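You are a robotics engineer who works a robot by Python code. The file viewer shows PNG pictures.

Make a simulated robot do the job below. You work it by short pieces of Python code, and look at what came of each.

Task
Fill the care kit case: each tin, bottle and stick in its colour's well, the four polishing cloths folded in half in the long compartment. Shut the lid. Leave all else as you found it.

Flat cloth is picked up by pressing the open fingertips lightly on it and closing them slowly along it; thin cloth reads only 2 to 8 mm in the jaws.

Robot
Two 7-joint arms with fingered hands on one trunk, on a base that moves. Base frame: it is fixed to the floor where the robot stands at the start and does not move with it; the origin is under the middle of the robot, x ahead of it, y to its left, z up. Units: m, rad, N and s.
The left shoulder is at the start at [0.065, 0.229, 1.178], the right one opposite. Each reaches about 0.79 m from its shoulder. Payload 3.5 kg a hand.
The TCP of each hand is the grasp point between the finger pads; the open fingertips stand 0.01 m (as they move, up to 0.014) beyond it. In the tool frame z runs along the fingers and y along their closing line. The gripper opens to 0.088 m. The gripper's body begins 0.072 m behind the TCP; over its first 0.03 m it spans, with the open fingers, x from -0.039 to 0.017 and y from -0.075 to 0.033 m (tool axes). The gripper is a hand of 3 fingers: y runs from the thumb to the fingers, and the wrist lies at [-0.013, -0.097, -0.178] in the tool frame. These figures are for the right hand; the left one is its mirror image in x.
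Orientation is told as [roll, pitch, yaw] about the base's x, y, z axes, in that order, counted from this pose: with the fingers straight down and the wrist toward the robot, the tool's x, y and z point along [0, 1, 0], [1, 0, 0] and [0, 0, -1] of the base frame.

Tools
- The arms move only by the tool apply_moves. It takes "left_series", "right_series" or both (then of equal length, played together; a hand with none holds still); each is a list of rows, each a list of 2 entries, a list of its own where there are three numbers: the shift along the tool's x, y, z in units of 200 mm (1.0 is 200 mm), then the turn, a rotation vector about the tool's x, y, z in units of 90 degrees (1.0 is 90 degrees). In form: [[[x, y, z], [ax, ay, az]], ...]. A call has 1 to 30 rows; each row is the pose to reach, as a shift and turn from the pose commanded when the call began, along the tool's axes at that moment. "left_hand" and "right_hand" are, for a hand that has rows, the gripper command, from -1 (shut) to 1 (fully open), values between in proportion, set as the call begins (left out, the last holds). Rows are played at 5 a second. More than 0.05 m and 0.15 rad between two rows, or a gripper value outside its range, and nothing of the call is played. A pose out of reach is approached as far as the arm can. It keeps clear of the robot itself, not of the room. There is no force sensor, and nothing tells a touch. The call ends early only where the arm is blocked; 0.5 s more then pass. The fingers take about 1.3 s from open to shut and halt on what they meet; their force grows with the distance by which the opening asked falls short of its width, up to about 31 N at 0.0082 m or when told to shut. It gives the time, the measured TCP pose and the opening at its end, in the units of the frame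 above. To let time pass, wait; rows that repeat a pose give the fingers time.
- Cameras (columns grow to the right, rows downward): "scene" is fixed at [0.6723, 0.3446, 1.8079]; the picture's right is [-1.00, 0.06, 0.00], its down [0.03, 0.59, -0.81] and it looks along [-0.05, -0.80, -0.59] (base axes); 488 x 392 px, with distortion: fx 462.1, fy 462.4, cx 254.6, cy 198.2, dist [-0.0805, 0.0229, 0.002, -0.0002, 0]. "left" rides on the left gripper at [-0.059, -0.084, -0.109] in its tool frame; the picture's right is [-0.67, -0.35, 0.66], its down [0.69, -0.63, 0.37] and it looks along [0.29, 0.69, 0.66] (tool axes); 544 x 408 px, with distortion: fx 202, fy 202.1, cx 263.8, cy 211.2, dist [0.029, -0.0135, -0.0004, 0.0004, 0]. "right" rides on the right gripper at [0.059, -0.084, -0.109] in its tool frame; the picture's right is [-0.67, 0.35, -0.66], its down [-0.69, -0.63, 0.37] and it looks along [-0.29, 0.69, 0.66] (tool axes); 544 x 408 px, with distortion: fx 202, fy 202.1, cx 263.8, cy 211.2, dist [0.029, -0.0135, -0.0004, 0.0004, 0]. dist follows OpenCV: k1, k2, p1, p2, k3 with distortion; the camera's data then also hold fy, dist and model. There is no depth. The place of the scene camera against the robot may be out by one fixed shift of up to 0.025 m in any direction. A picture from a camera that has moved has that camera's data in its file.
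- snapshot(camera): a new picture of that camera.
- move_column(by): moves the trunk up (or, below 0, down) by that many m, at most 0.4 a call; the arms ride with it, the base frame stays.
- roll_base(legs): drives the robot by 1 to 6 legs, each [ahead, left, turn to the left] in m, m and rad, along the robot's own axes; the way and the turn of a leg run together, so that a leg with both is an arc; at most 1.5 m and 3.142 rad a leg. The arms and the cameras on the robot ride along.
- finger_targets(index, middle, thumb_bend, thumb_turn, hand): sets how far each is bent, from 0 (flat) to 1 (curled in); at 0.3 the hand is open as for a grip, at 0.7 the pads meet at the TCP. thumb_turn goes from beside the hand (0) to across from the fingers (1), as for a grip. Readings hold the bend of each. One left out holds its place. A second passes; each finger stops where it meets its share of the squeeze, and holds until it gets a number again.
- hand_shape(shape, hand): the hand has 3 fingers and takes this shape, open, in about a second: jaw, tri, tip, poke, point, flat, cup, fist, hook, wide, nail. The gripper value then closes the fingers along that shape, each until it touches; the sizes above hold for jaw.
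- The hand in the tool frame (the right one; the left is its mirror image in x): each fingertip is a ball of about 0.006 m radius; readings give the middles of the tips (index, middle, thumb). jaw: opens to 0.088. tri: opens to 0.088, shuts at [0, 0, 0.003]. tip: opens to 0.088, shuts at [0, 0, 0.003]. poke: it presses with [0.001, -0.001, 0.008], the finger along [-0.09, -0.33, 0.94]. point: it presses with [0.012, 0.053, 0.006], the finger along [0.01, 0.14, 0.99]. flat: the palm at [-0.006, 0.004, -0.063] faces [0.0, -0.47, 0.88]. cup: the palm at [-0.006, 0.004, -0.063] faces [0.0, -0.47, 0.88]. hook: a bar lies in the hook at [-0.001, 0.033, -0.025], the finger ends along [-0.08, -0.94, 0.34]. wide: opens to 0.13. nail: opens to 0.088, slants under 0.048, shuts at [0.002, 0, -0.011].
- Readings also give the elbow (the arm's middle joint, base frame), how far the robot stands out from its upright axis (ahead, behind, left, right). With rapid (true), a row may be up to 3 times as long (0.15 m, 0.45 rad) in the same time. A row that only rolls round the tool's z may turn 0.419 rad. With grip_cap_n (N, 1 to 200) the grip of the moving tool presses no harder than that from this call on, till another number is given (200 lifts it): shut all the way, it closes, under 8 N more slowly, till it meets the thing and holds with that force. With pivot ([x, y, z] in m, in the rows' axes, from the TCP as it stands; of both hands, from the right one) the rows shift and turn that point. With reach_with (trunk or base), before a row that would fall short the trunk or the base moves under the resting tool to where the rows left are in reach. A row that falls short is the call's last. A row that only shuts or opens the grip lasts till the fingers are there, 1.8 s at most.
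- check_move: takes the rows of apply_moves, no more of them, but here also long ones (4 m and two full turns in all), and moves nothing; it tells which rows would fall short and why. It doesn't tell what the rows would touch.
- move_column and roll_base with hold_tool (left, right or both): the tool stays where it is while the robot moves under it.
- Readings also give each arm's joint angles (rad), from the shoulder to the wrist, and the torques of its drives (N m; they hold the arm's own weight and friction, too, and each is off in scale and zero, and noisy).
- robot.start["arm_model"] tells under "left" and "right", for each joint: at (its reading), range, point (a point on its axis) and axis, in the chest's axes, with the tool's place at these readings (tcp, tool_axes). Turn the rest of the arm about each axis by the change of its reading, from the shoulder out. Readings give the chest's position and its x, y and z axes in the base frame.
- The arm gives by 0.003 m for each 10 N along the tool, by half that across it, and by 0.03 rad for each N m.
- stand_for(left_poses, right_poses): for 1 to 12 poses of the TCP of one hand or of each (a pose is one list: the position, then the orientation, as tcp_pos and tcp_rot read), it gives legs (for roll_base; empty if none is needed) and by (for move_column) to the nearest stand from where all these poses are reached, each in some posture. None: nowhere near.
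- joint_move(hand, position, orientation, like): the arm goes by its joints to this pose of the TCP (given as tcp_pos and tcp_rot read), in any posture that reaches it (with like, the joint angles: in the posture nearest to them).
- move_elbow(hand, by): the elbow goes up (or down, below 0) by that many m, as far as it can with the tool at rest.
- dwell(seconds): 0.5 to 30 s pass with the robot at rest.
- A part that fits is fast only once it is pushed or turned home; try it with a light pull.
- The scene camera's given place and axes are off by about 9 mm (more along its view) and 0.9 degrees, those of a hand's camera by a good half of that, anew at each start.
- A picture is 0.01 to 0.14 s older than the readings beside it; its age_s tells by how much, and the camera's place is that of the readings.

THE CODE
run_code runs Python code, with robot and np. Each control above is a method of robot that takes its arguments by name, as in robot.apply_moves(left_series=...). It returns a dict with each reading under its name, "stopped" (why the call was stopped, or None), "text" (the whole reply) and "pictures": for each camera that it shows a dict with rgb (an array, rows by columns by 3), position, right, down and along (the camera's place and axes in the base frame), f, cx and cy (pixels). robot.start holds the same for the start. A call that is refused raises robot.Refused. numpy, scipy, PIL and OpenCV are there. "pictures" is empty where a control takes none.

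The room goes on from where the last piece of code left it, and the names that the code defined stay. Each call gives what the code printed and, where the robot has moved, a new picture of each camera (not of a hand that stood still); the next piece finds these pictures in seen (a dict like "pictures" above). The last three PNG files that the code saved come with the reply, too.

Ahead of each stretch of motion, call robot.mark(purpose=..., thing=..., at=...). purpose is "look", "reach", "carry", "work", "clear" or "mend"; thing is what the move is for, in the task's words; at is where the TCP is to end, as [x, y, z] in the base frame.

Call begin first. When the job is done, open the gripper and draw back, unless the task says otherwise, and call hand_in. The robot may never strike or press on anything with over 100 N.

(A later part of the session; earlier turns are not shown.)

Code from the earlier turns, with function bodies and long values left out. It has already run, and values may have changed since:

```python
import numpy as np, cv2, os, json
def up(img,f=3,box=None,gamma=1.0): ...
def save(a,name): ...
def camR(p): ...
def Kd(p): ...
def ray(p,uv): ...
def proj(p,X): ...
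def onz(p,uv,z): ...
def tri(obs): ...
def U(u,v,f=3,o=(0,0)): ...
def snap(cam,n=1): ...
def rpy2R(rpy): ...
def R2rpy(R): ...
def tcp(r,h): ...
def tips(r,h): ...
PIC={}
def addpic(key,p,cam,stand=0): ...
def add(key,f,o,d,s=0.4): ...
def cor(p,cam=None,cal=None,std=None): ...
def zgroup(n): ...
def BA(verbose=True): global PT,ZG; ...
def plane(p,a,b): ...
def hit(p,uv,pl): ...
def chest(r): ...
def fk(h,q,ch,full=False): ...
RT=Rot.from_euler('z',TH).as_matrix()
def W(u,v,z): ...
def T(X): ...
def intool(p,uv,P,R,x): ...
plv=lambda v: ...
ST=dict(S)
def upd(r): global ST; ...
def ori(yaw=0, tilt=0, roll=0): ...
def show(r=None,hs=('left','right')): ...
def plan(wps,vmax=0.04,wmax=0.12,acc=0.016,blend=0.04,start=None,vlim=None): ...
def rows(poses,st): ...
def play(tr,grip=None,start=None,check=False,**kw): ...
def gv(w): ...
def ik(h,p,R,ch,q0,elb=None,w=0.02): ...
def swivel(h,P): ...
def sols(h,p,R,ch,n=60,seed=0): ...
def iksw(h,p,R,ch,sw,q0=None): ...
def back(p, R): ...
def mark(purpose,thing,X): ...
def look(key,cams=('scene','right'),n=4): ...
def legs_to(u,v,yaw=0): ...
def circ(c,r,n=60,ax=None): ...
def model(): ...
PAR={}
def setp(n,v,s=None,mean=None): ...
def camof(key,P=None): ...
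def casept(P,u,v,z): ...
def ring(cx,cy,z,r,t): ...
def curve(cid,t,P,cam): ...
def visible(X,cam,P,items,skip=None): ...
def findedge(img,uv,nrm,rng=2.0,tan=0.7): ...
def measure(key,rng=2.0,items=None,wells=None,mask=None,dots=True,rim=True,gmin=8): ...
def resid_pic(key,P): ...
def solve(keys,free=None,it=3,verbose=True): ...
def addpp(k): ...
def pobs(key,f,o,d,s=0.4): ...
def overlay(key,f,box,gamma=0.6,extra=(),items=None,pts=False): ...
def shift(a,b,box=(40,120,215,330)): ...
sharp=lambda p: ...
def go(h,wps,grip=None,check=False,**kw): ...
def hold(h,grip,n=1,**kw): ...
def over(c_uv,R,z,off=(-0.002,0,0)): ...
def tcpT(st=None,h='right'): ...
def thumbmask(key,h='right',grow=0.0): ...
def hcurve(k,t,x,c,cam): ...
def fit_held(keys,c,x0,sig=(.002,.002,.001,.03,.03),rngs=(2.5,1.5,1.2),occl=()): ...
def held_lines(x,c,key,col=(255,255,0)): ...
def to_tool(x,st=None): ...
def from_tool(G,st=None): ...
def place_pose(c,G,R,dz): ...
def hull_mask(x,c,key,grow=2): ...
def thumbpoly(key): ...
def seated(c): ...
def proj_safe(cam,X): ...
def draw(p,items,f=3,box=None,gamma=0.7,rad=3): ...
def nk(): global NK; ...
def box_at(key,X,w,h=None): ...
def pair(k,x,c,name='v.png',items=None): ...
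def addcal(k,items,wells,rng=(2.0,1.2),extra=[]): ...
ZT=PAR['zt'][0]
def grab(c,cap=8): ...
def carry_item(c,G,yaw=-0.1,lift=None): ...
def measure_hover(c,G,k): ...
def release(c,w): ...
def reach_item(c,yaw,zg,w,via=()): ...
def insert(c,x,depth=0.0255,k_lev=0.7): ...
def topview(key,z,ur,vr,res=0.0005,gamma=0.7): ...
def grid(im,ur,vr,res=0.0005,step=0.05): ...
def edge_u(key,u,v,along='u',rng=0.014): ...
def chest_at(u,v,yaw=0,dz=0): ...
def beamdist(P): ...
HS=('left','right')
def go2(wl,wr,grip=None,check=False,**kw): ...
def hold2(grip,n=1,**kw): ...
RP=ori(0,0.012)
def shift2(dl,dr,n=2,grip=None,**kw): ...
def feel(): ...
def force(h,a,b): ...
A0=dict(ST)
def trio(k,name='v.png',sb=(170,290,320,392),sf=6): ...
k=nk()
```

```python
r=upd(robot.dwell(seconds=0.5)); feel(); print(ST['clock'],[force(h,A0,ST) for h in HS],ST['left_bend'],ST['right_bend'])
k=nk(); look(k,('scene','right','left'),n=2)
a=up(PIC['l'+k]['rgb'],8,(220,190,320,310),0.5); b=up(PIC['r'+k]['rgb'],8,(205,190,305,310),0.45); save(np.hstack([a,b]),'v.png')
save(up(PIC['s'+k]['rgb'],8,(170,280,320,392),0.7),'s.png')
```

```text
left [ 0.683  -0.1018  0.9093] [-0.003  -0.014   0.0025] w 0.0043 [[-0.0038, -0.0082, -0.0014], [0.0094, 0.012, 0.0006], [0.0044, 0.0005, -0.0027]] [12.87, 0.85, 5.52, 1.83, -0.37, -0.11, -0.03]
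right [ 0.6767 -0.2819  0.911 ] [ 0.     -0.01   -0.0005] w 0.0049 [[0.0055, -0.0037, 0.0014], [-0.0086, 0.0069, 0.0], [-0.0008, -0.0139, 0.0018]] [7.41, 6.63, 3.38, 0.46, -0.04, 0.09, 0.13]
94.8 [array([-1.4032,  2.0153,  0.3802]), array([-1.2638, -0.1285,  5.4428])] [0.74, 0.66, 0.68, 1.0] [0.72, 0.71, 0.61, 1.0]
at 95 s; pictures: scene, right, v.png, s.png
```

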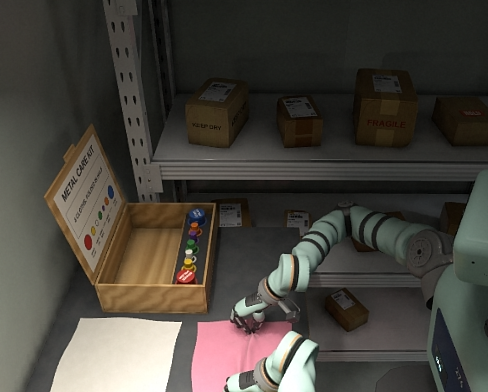

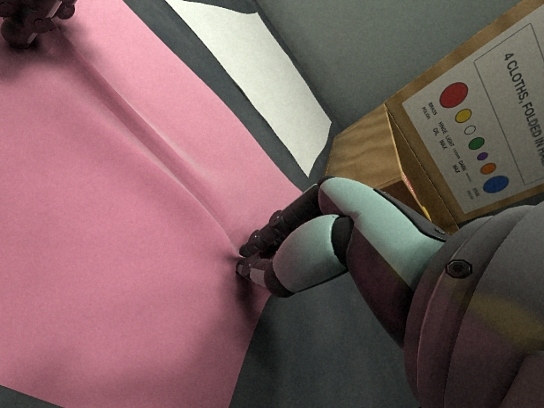

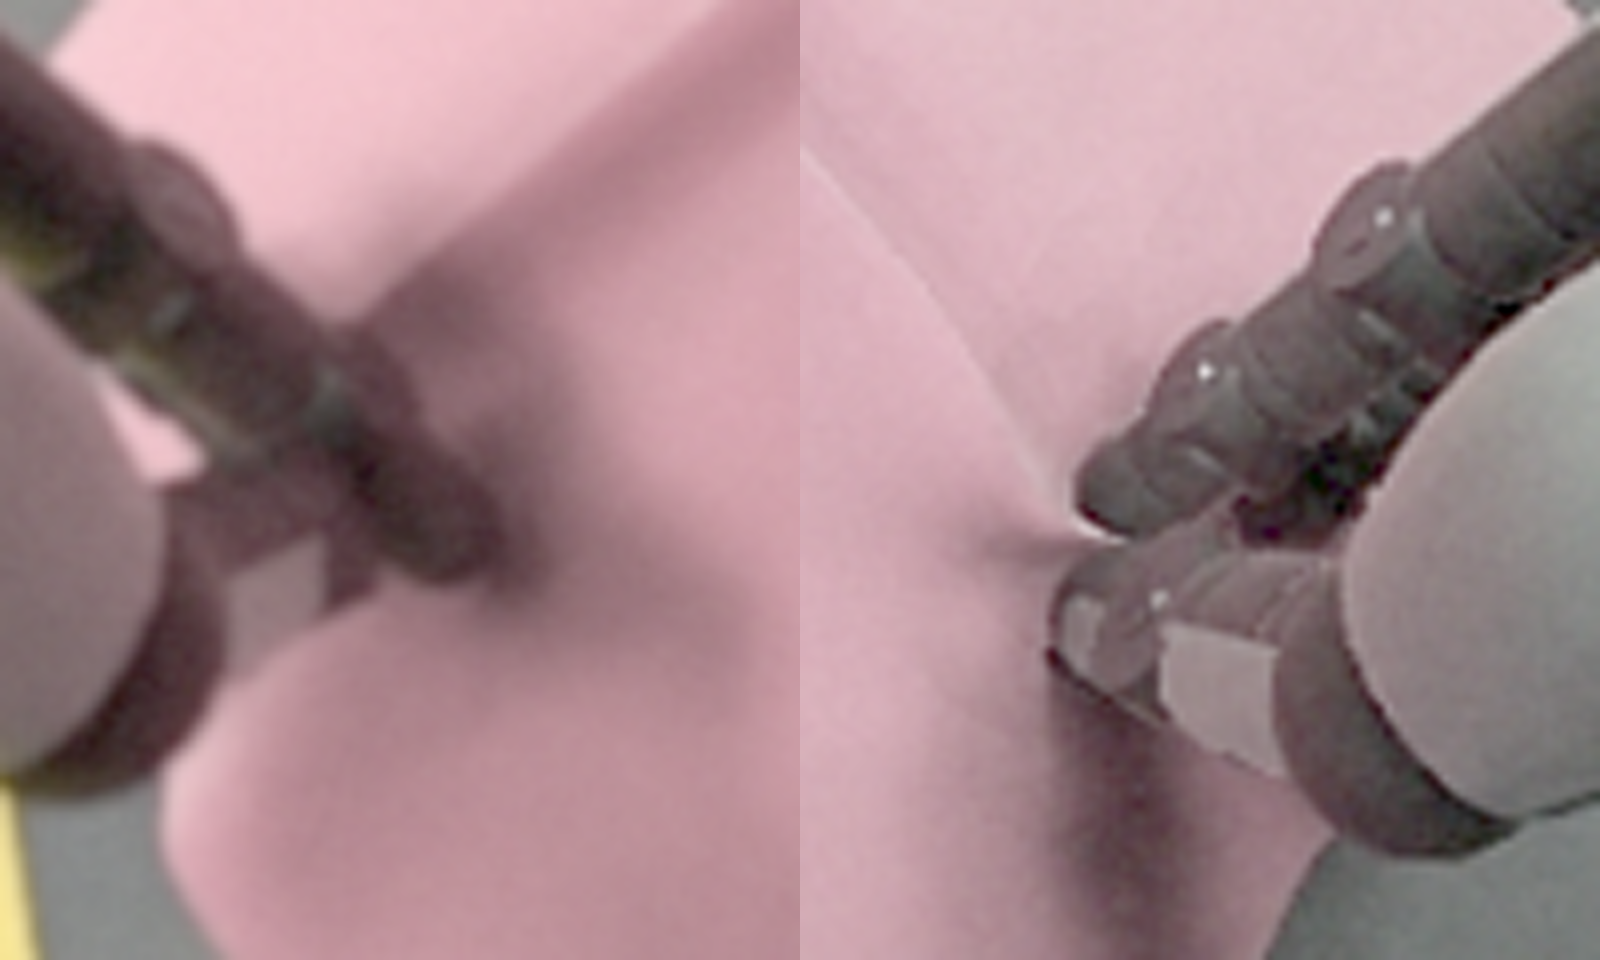

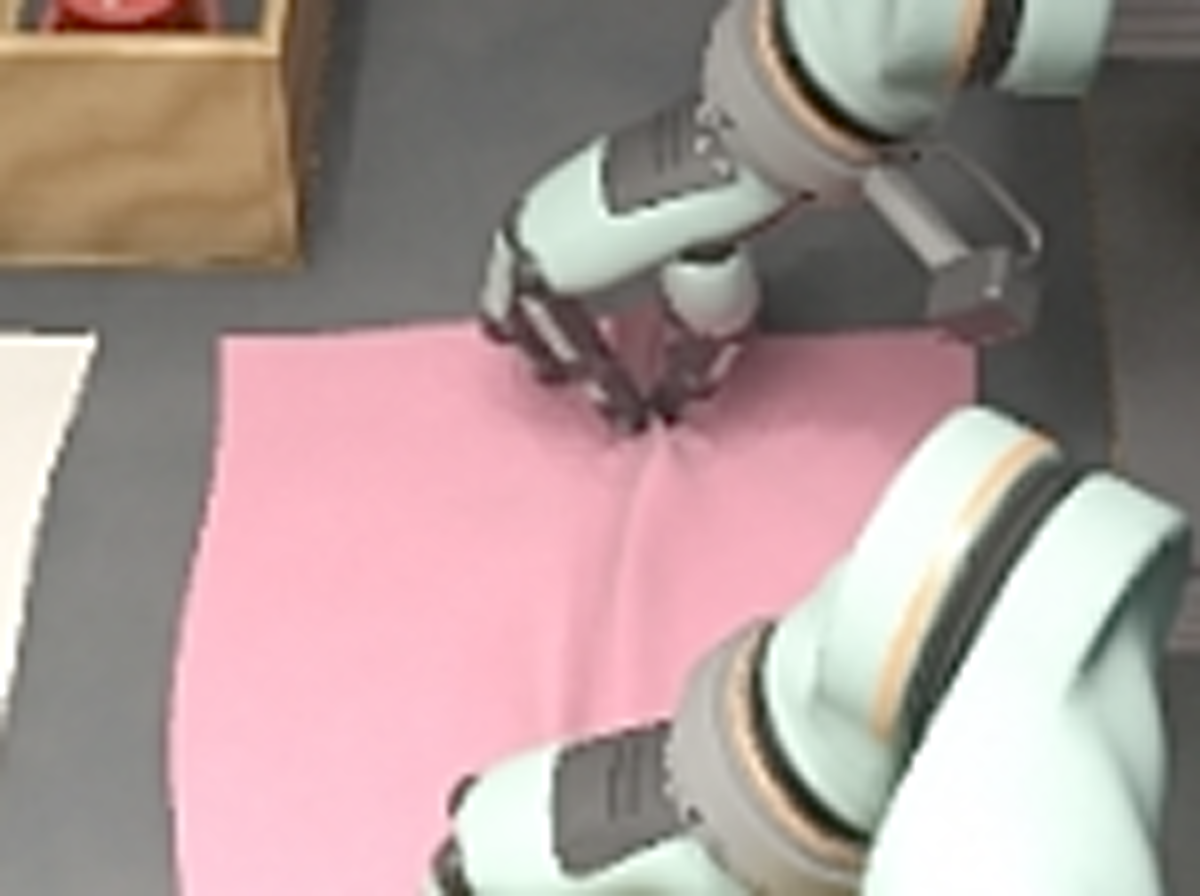

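```python
ur,vr=(0.52,0.85),(-0.35,-0.02)
def outline(c):
    n=[c+k for k in('NR','FR','FL','NL','NR')]; return np.array([PAR['p_'+a] for a in n])
def tv(key,c,ur,vr,res=0.0006,z=None):
    im=grid(topview(key,ZT+0.001 if z is None else z,ur,vr,res),ur,vr,res)
    if c:
        o=outline(c); cv2.polylines(im,[np.c_[(vr[1]-o[:,1])/res,(ur[1]-o[:,0])/res].round().astype(np.int32)],False,(0,255,0),1)
    return im
save(np.vstack([np.hstack([tv(c+kk,'pink',ur,vr) for c in 'lrs']) for kk in('34',k)]),'a.png'); print(k)
```

```text
37
at 95 s; pictures: a.png
```

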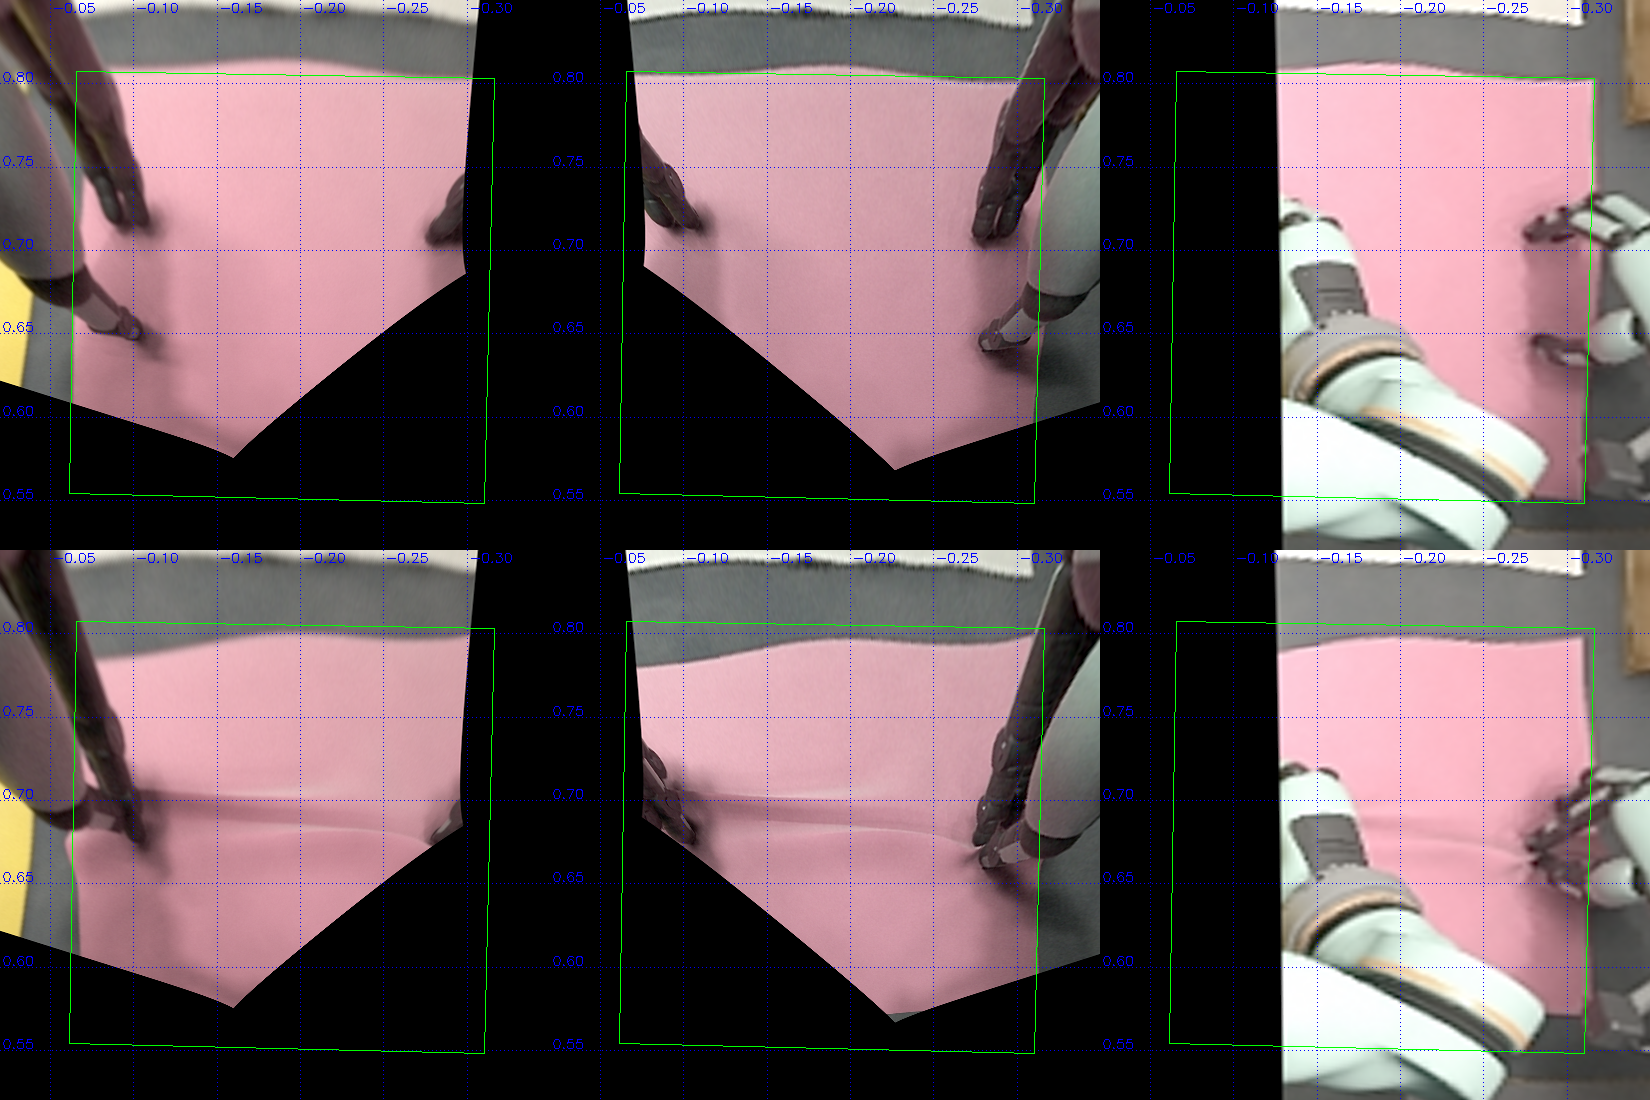

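```python
mark('mend','pink cloth',W(*tcpT()[0]))
r=hold2(gv(0.054),grip_cap_n=200); feel(); print(ST['clock'],[force(h,A0,ST) for h in HS],ST['left_bend'],ST['right_bend'])
k=nk(); look(k,('scene','right','left'),n=2)
save(np.hstack([tv(c+k,'pink',ur,vr) for c in 'lrs']),'a.png')
```

```text
left [ 0.6831 -0.1022  0.9104] [-0.003  -0.016   0.0025] w 0.0505 [[-0.0053, 0.0294, 0.0032], [0.0087, 0.0342, 0.0028], [0.0005, -0.0297, 0.0025]] [11.25, 0.97, 4.85, 1.74, -0.26, -0.12, -0.01]
right [ 0.6763 -0.2819  0.9104] [-0.002  -0.01   -0.0025] w 0.0481 [[0.0055, 0.0268, 0.0031], [-0.0096, 0.0301, 0.0022], [0.0004, -0.0313, 0.0013]] [8.38, 6.83, 4.15, 0.58, -0.57, 0.09, 0.17]
96.5 [array([-0.1736,  0.8521,  2.7318]), array([-2.2193, -0.0972,  3.4945])] [0.49, 0.44, 0.47, 1.0] [0.5, 0.48, 0.47, 1.0]
at 98 s; pictures: scene, right, left, a.png
```

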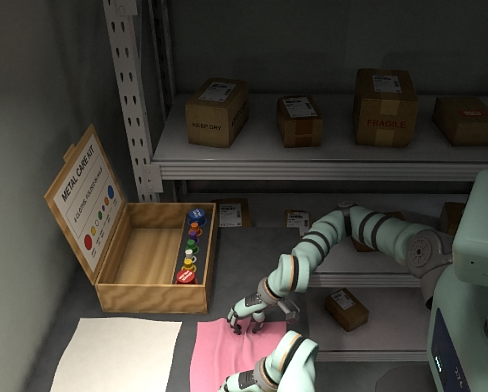

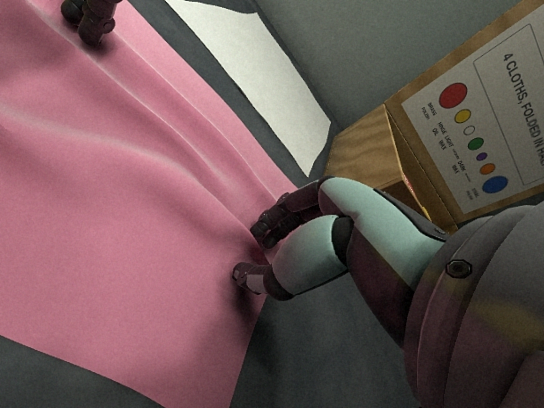

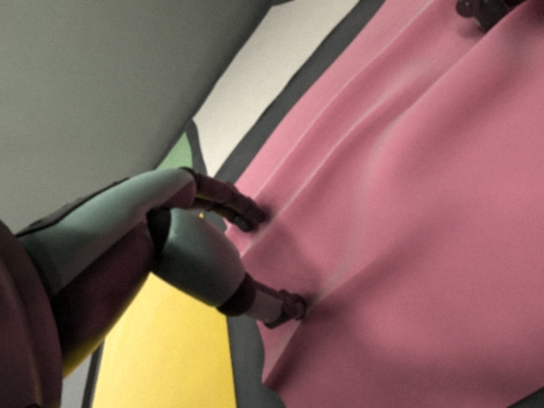

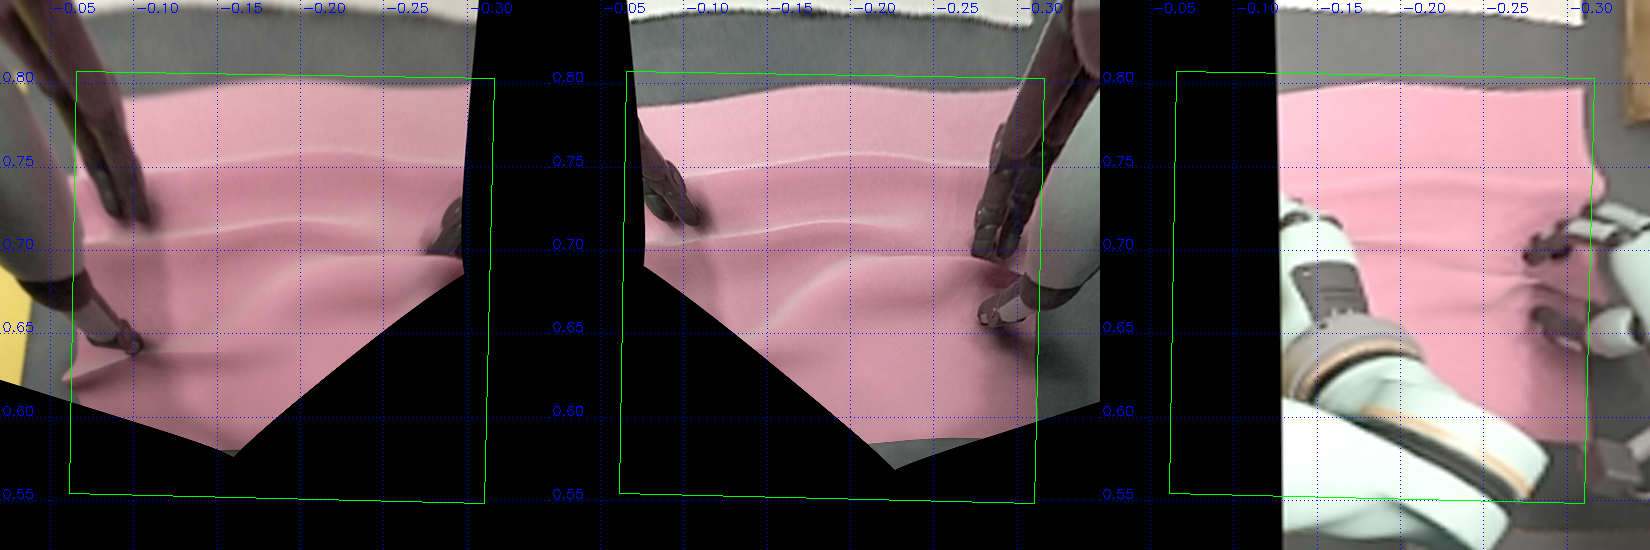

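```python
r=upd(robot.dwell(seconds=0.5)); feel(); print(ST['clock'],[force(h,A0,ST) for h in HS],ST['left_bend'],ST['right_bend'])
k=nk(); look(k,('scene','right','left'),n=3)
def enh(im):
    lab=cv2.cvtColor(im,cv2.COLOR_RGB2LAB); lab[...,0]=cv2.createCLAHE(3.0,(3,3)).apply(lab[...,0]); return cv2.cvtColor(lab,cv2.COLOR_LAB2RGB)
save(enh(up(PIC['r'+k]['rgb'],3.5,(0,0,380,408),0.7)),'a.png'); save(enh(up(PIC['l'+k]['rgb'],3.5,(170,0,544,408),0.8)),'b.png')
save(enh(up(PIC['s'+k]['rgb'],9,(170,290,320,392),0.9)),'s.png')
```

```text
left [ 0.6836 -0.1021  0.9103] [-0.003  -0.016   0.0025] w 0.0574 [[-0.0051, 0.0321, 0.0031], [0.0088, 0.0351, 0.0027], [-0.0003, -0.0382, 0.0019]] [11.37, 1.06, 4.39, 1.84, 0.14, 0.11, 0.07]
right [ 0.6776 -0.282   0.9106] [-0.002  -0.014  -0.0025] w 0.0267 [[0.0053, 0.0188, 0.0026], [-0.0089, 0.0194, 0.0027], [0.0006, -0.0182, 0.0028]] [6.57, 6.09, 3.32, 1.15, 0.27, 0.18, 0.12]
98.2 [array([0.8132, 0.2555, 2.6843]), array([ 1.1788, -0.7529,  5.3257])] [0.45, 0.43, 0.44, 0.99] [0.59, 0.58, 0.58, 1.0]
at 98 s; pictures: scene, left, a.png, b.png, s.png
```

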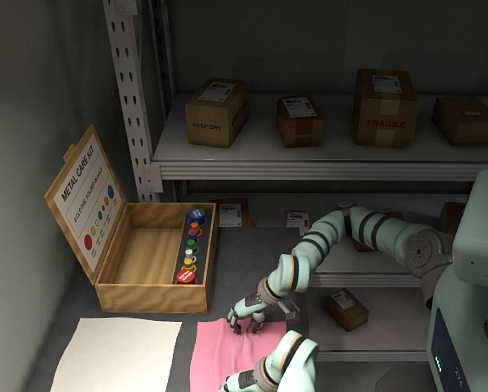

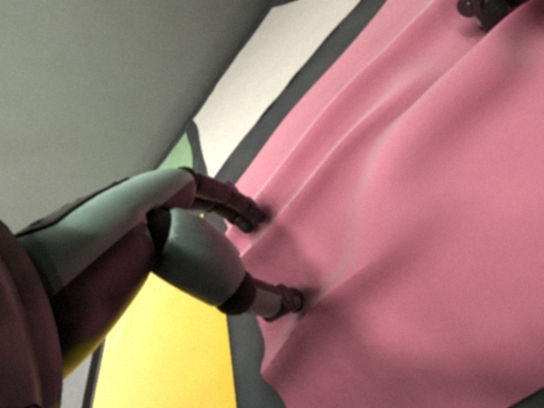

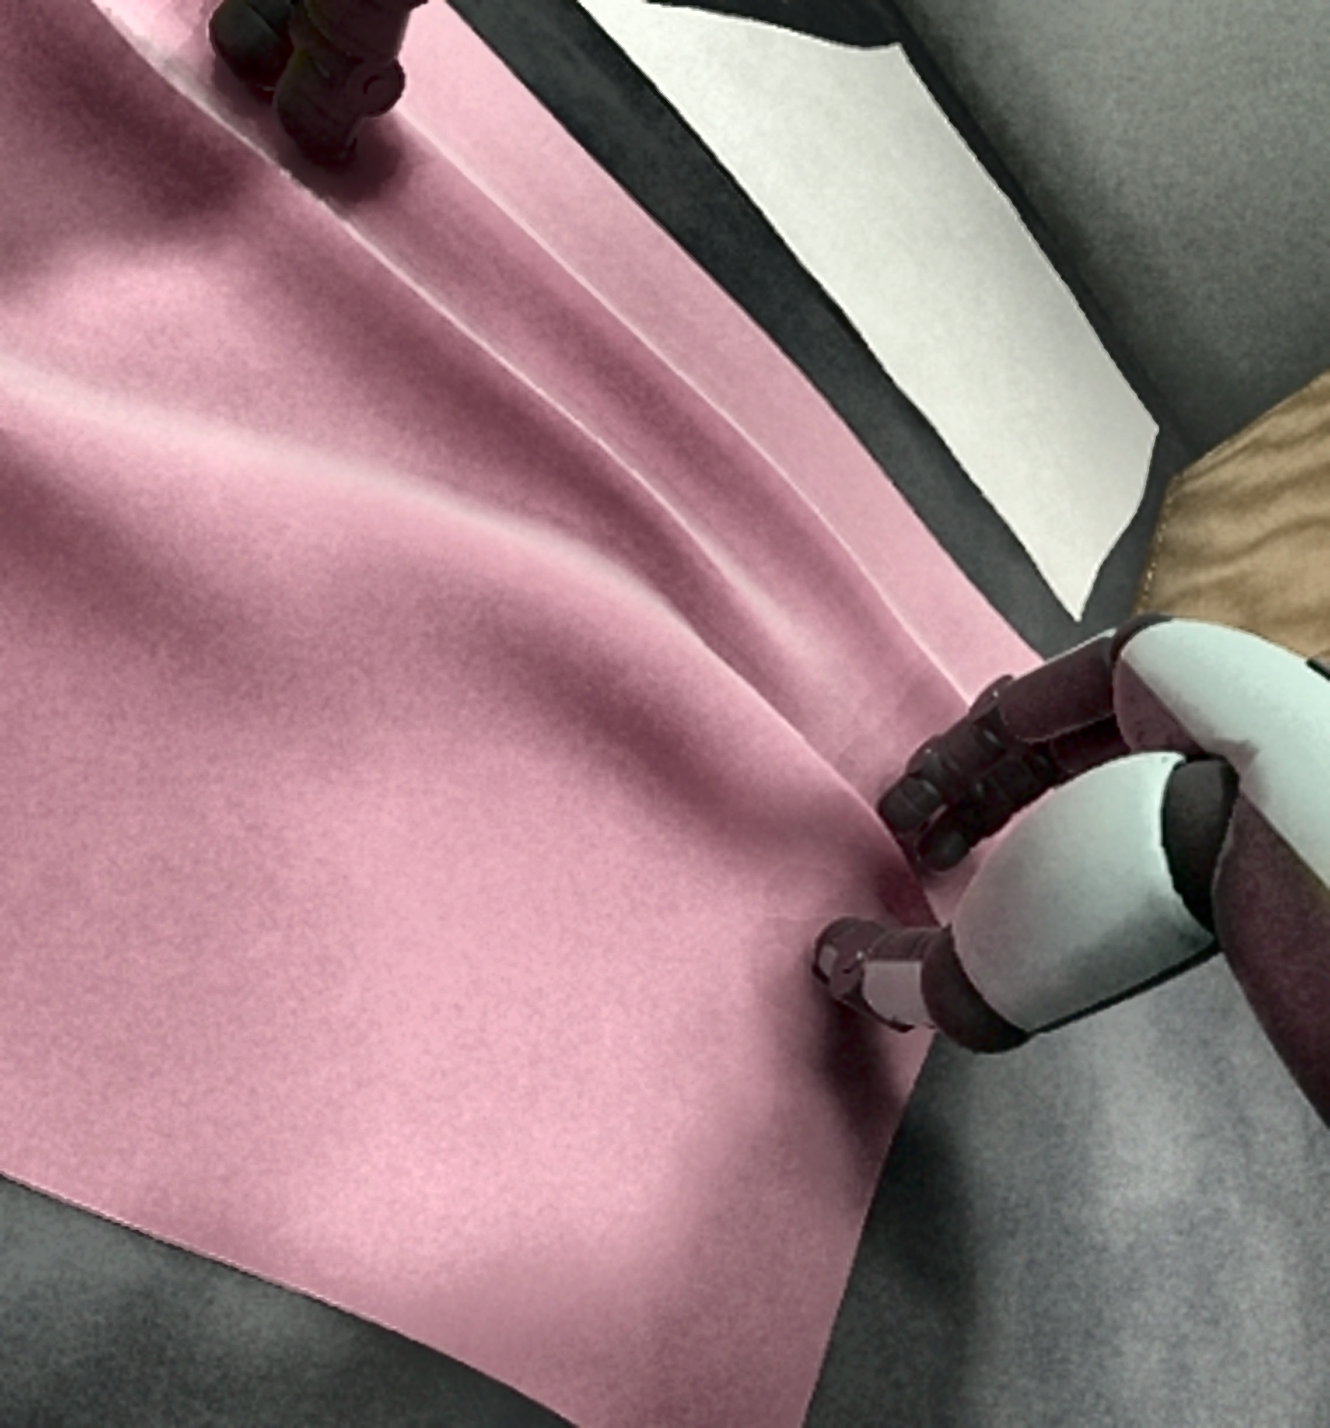

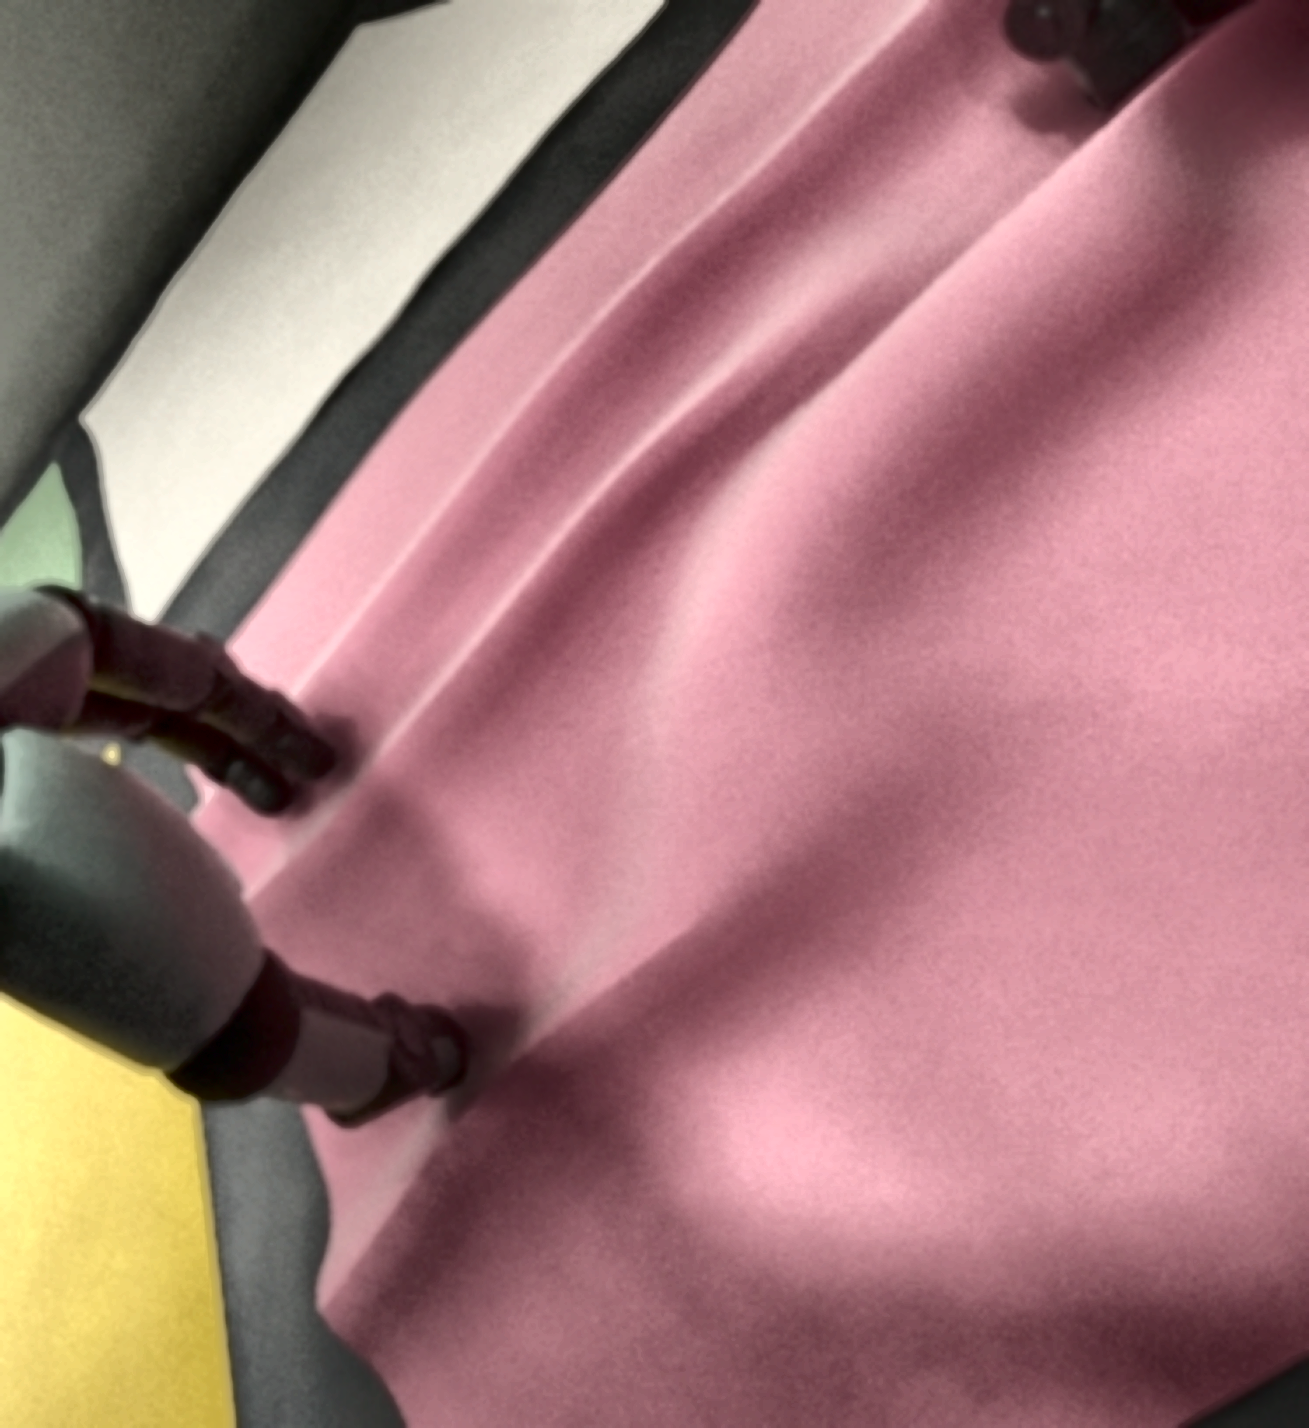

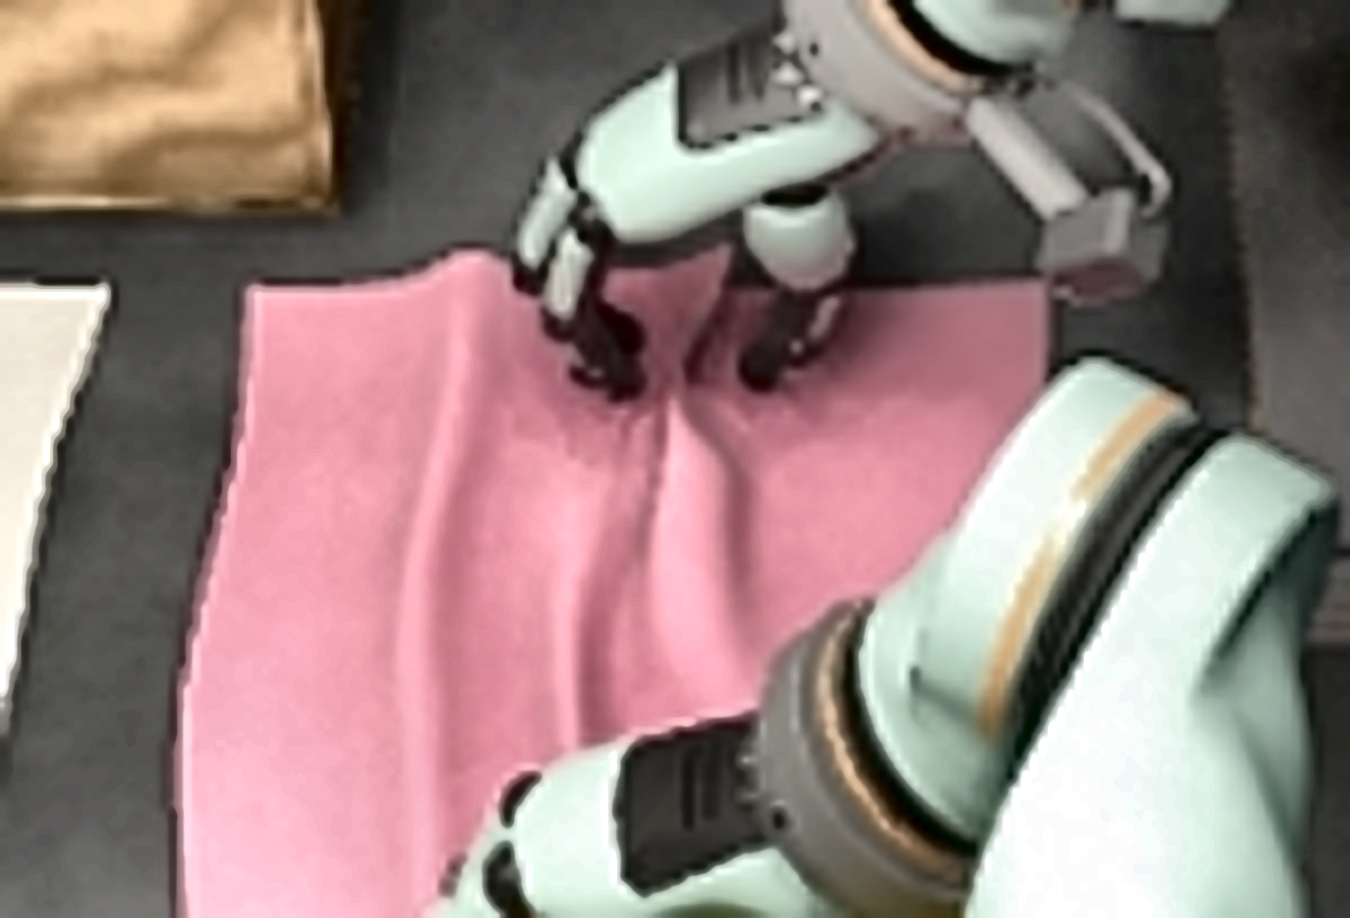

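```python
def cur(h,z=None):
    p,R=tcpT(h=h); return (np.r_[p[:2],p[2] if z is None else z],RT@R)
mark('mend','pink cloth',W(0.775,-0.277,0.909))
r=go2([cur('left',0.955)],[cur('right',0.955)],vlim=[0.02]); feel()
k=nk(); look(k,('scene','right','left'),n=2)
save(np.hstack([tv(c+k,'pink',ur,vr) for c in 'lrs']),'a.png')
```

```text
left [ 0.6842 -0.1026  0.9535] [-0.003  -0.014   0.0025] w 0.0539 [[-0.0051, 0.0321, 0.0031], [0.0101, 0.0322, 0.0032], [0.0, -0.0335, 0.0029]] [12.88, 1.49, 5.29, 1.91, -0.37, -0.2, 0.13]
right [ 0.6772 -0.2821  0.9538] [ 0.     -0.011  -0.0025] w 0.0539 [[0.0055, 0.0329, 0.0026], [-0.0093, 0.0326, 0.0032], [-0.0001, -0.0337, 0.0024]] [8.77, 7.04, 5.12, 0.96, -0.38, 0.14, 0.18]
at 100 s; pictures: scene, right, left, a.png
```

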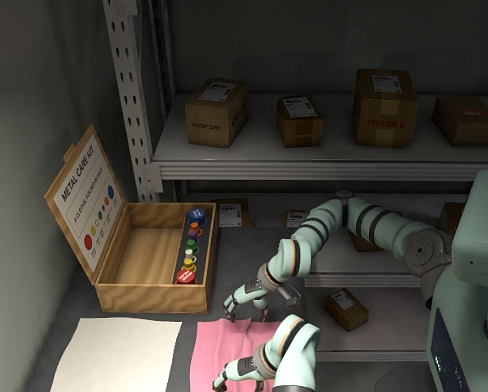

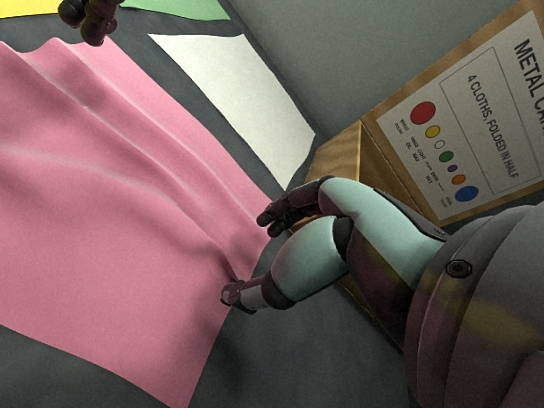

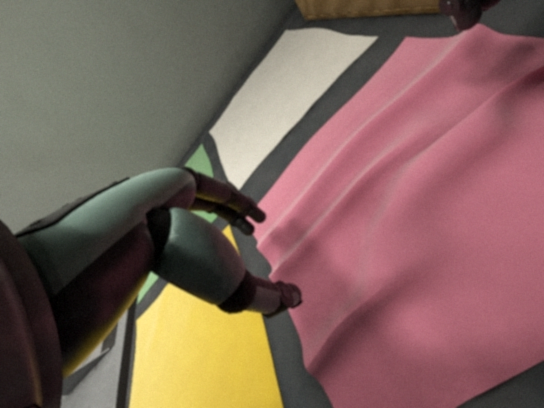

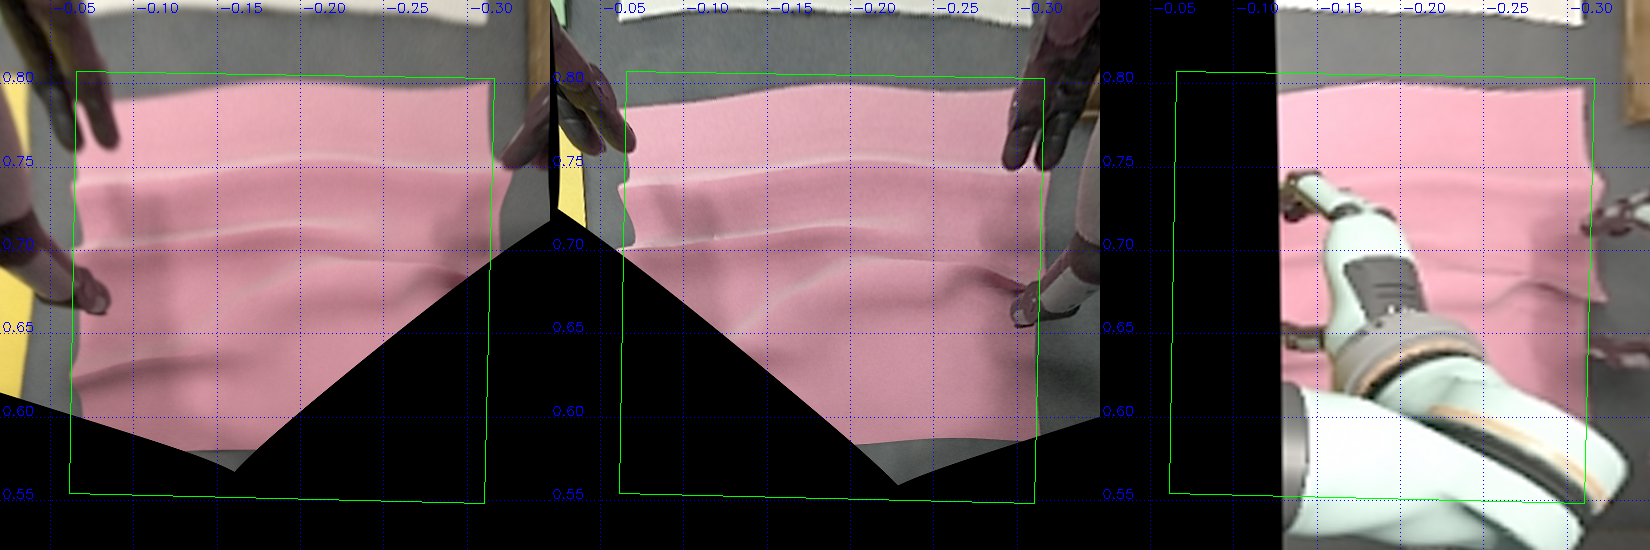

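```python
wl=[((0.769,-0.102,0.95),RP),((0.769,-0.102,0.914),RP)]; wr=[((0.774,-0.277,0.95),RP),((0.774,-0.277,0.914),RP)]
kw=dict(vlim=[0.035,0.014],blend=[0.025,0])
r=go2(wl,wr,check=True,**kw); assert 'every row' in r['text']
r=go2(wl,wr,grip=gv(0.006),**kw); feel(); A0=dict(ST)
zp=0.9093
wl=[((0.769,-0.102,zp),RP),((0.812,-0.102,zp),RP)]; wr=[((0.774,-0.277,zp),RP),((0.817,-0.277,zp),RP)]
r=go2(wl,wr,vlim=[0.003,0.010],acc=0.005,blend=0.0005); feel(); print([force(h,A0,ST) for h in HS])
k=nk(); look(k,('scene','right','left'),n=2)
ur=(0.53,0.86)
save(np.hstack([tv(c+k,'pink',ur,vr) for c in 'lrs']),'a.png')
```

```text
7 rows; every row is in reach
left [ 0.7692 -0.1018  0.9137] [ 0.005  -0.01   -0.0025] w 0.0052 [[-0.0054, 0.0093, 0.0032], [0.0092, 0.0086, 0.0032], [0.0003, -0.0083, 0.0034]] [13.95, 2.2, 5.36, 2.49, -0.34, -0.13, 0.04]
right [ 0.7747 -0.2769  0.9134] [-0.002  -0.011  -0.0025] w 0.0049 [[0.0057, 0.0088, 0.0031], [-0.0083, 0.0076, 0.0032], [-0.0007, -0.0102, 0.0034]] [11.62, 5.69, 5.69, 1.47, -0.32, 0.31, 0.13]
left [ 0.8119 -0.1024  0.9105] [-0.003  -0.016  -0.0005] w 0.007 [[-0.0057, 0.0081, 0.003], [0.0092, 0.0086, 0.0032], [0.0009, -0.0059, 0.001]] [13.57, 2.8, 4.32, 1.88, -0.3, -0.07, 0.07]
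right [ 0.8167 -0.2768  0.9105] [ 0.     -0.017   0.0065] w 0.0055 [[0.0036, 0.0081, 0.0023], [-0.0083, 0.0076, 0.0032], [0.0003, -0.0072, 0.0016]] [11.7, 5.71, 4.62, 1.61, -0.23, 0.19, 0.15]
[array([-1.5129, -0.1066,  1.8361]), array([ 0.8772, -0.2001,  0.4106])]
at 103 s; pictures: scene, right, left, a.png
```

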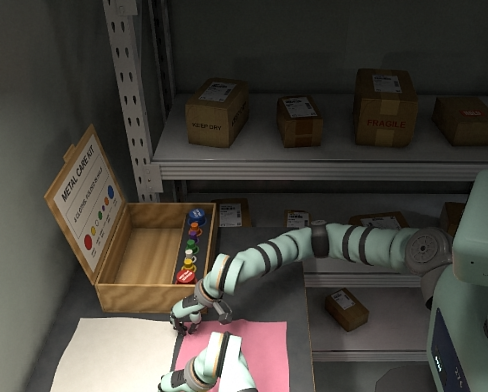

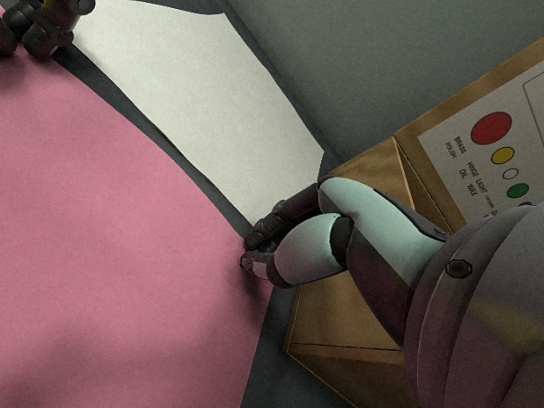

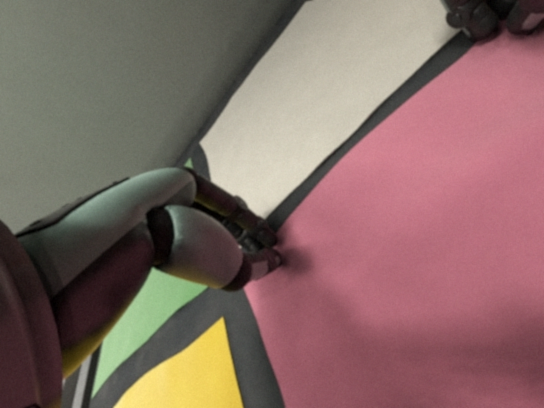

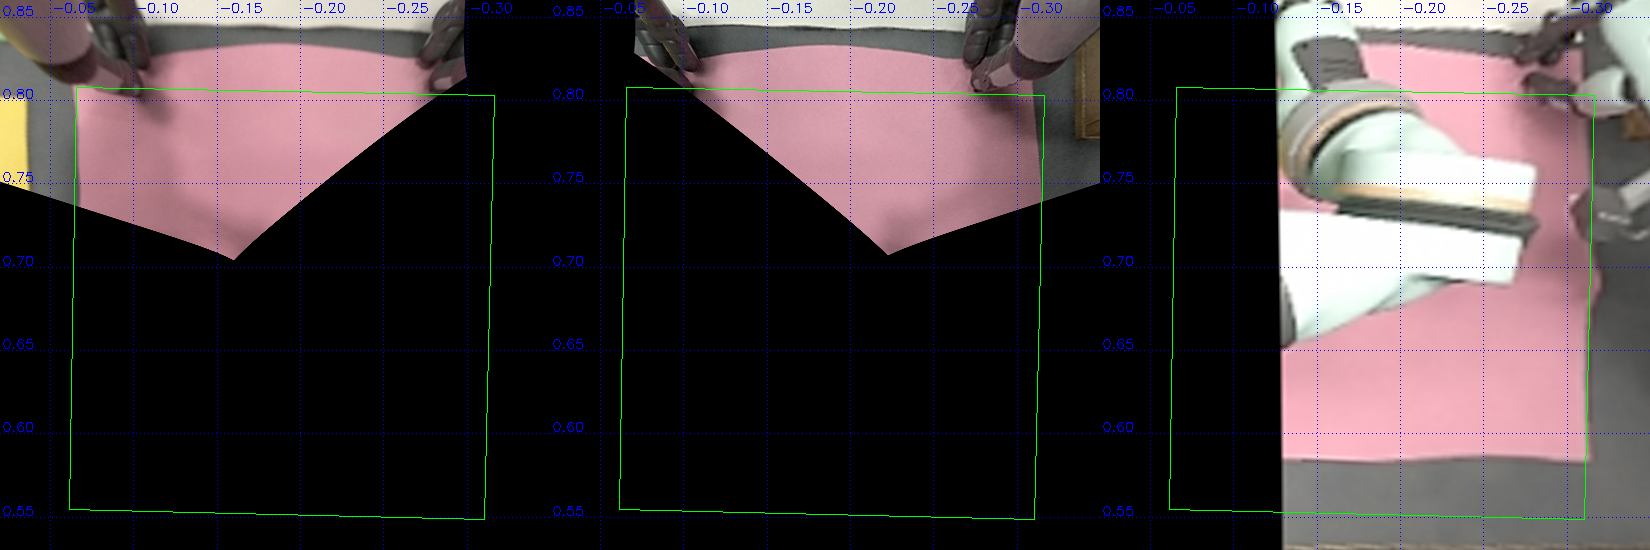

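```python
r=go2([cur('left',0.928)],[cur('right',0.928)],vlim=[0.012])
RL_,RR_=ori(0,0.012,0.025),ori(0,0.012,-0.025)
wl=[((0.76,-0.102,0.95),RL_),((0.703,-0.102,0.945),RL_)]; wr=[((0.765,-0.28,0.95),RR_),((0.705,-0.281,0.945),RR_)]
kw=dict(vlim=[0.03,0.03],blend=[0.025,0])
r=go2(wl,wr,check=True,**kw); assert 'every row' in r['text']
mark('reach','pink cloth',W(0.705,-0.281,0.91))
r=go2(wl,wr,grip=gv(0.048),**kw); feel()
k=nk(); look(k,('scene','right','left'),n=3)
save(np.hstack([tv(c+k,'pink',ur,vr) for c in 'lrs']),'a.png')
for v in(-0.08,-0.10,-0.14,-0.19,-0.24,-0.28,-0.30): print(v,{c:np.round([edge_u(c+k,0.583,v,rng=0.012),edge_u(c+k,0.824,v,rng=0.012)],4).tolist() for c in 'lrs'},'orig',np.round([edge_u('l0',0.555,v),edge_u('l0',0.807,v)],4))
```

```text
6 rows; every row is in reach
left [ 0.7026 -0.1024  0.9455] [ 0.026  -0.01    0.0065] w 0.0484 [[-0.005, 0.0298, 0.0037], [0.0088, 0.0299, 0.004], [-0.0005, -0.0308, 0.0031]] [13.26, 2.02, 5.64, 2.17, -0.36, -0.14, 0.04]
right [ 0.7041 -0.2815  0.9455] [-0.026  -0.012  -0.0035] w 0.0478 [[0.005, 0.0307, 0.0037], [-0.009, 0.0292, 0.0045], [0.0, -0.0315, 0.0026]] [10.34, 5.95, 5.12, 0.7, -0.32, 0.08, 0.09]
-0.08 {'l': [nan, 0.829], 'r': [nan, 0.826], 's': [nan, nan]} orig [0.5552 0.8078]
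-0.1 {'l': [nan, 0.8285], 'r': [nan, 0.8258], 's': [nan, nan]} orig [0.558  0.8078]
-0.14 {'l': [nan, 0.8315], 'r': [nan, 0.829], 's': [0.5855, 0.8302]} orig [0.559 0.81 ]
-0.19 {'l': [nan, 0.834], 'r': [nan, 0.8325], 's': [nan, 0.8338]} orig [0.5562 0.8128]
-0.24 {'l': [nan, 0.8325], 'r': [nan, 0.8298], 's': [nan, 0.829]} orig [0.5565 0.807 ]
-0.28 {'l': [nan, 0.829], 'r': [nan, 0.8272], 's': [0.585, 0.828]} orig [0.5522 0.803 ]
-0.3 {'l': [nan, 0.831], 'r': [nan, 0.83], 's': [0.5732, 0.8298]} orig [0.5495 0.803 ]
at 106 s; pictures: scene, right, left, a.png
```

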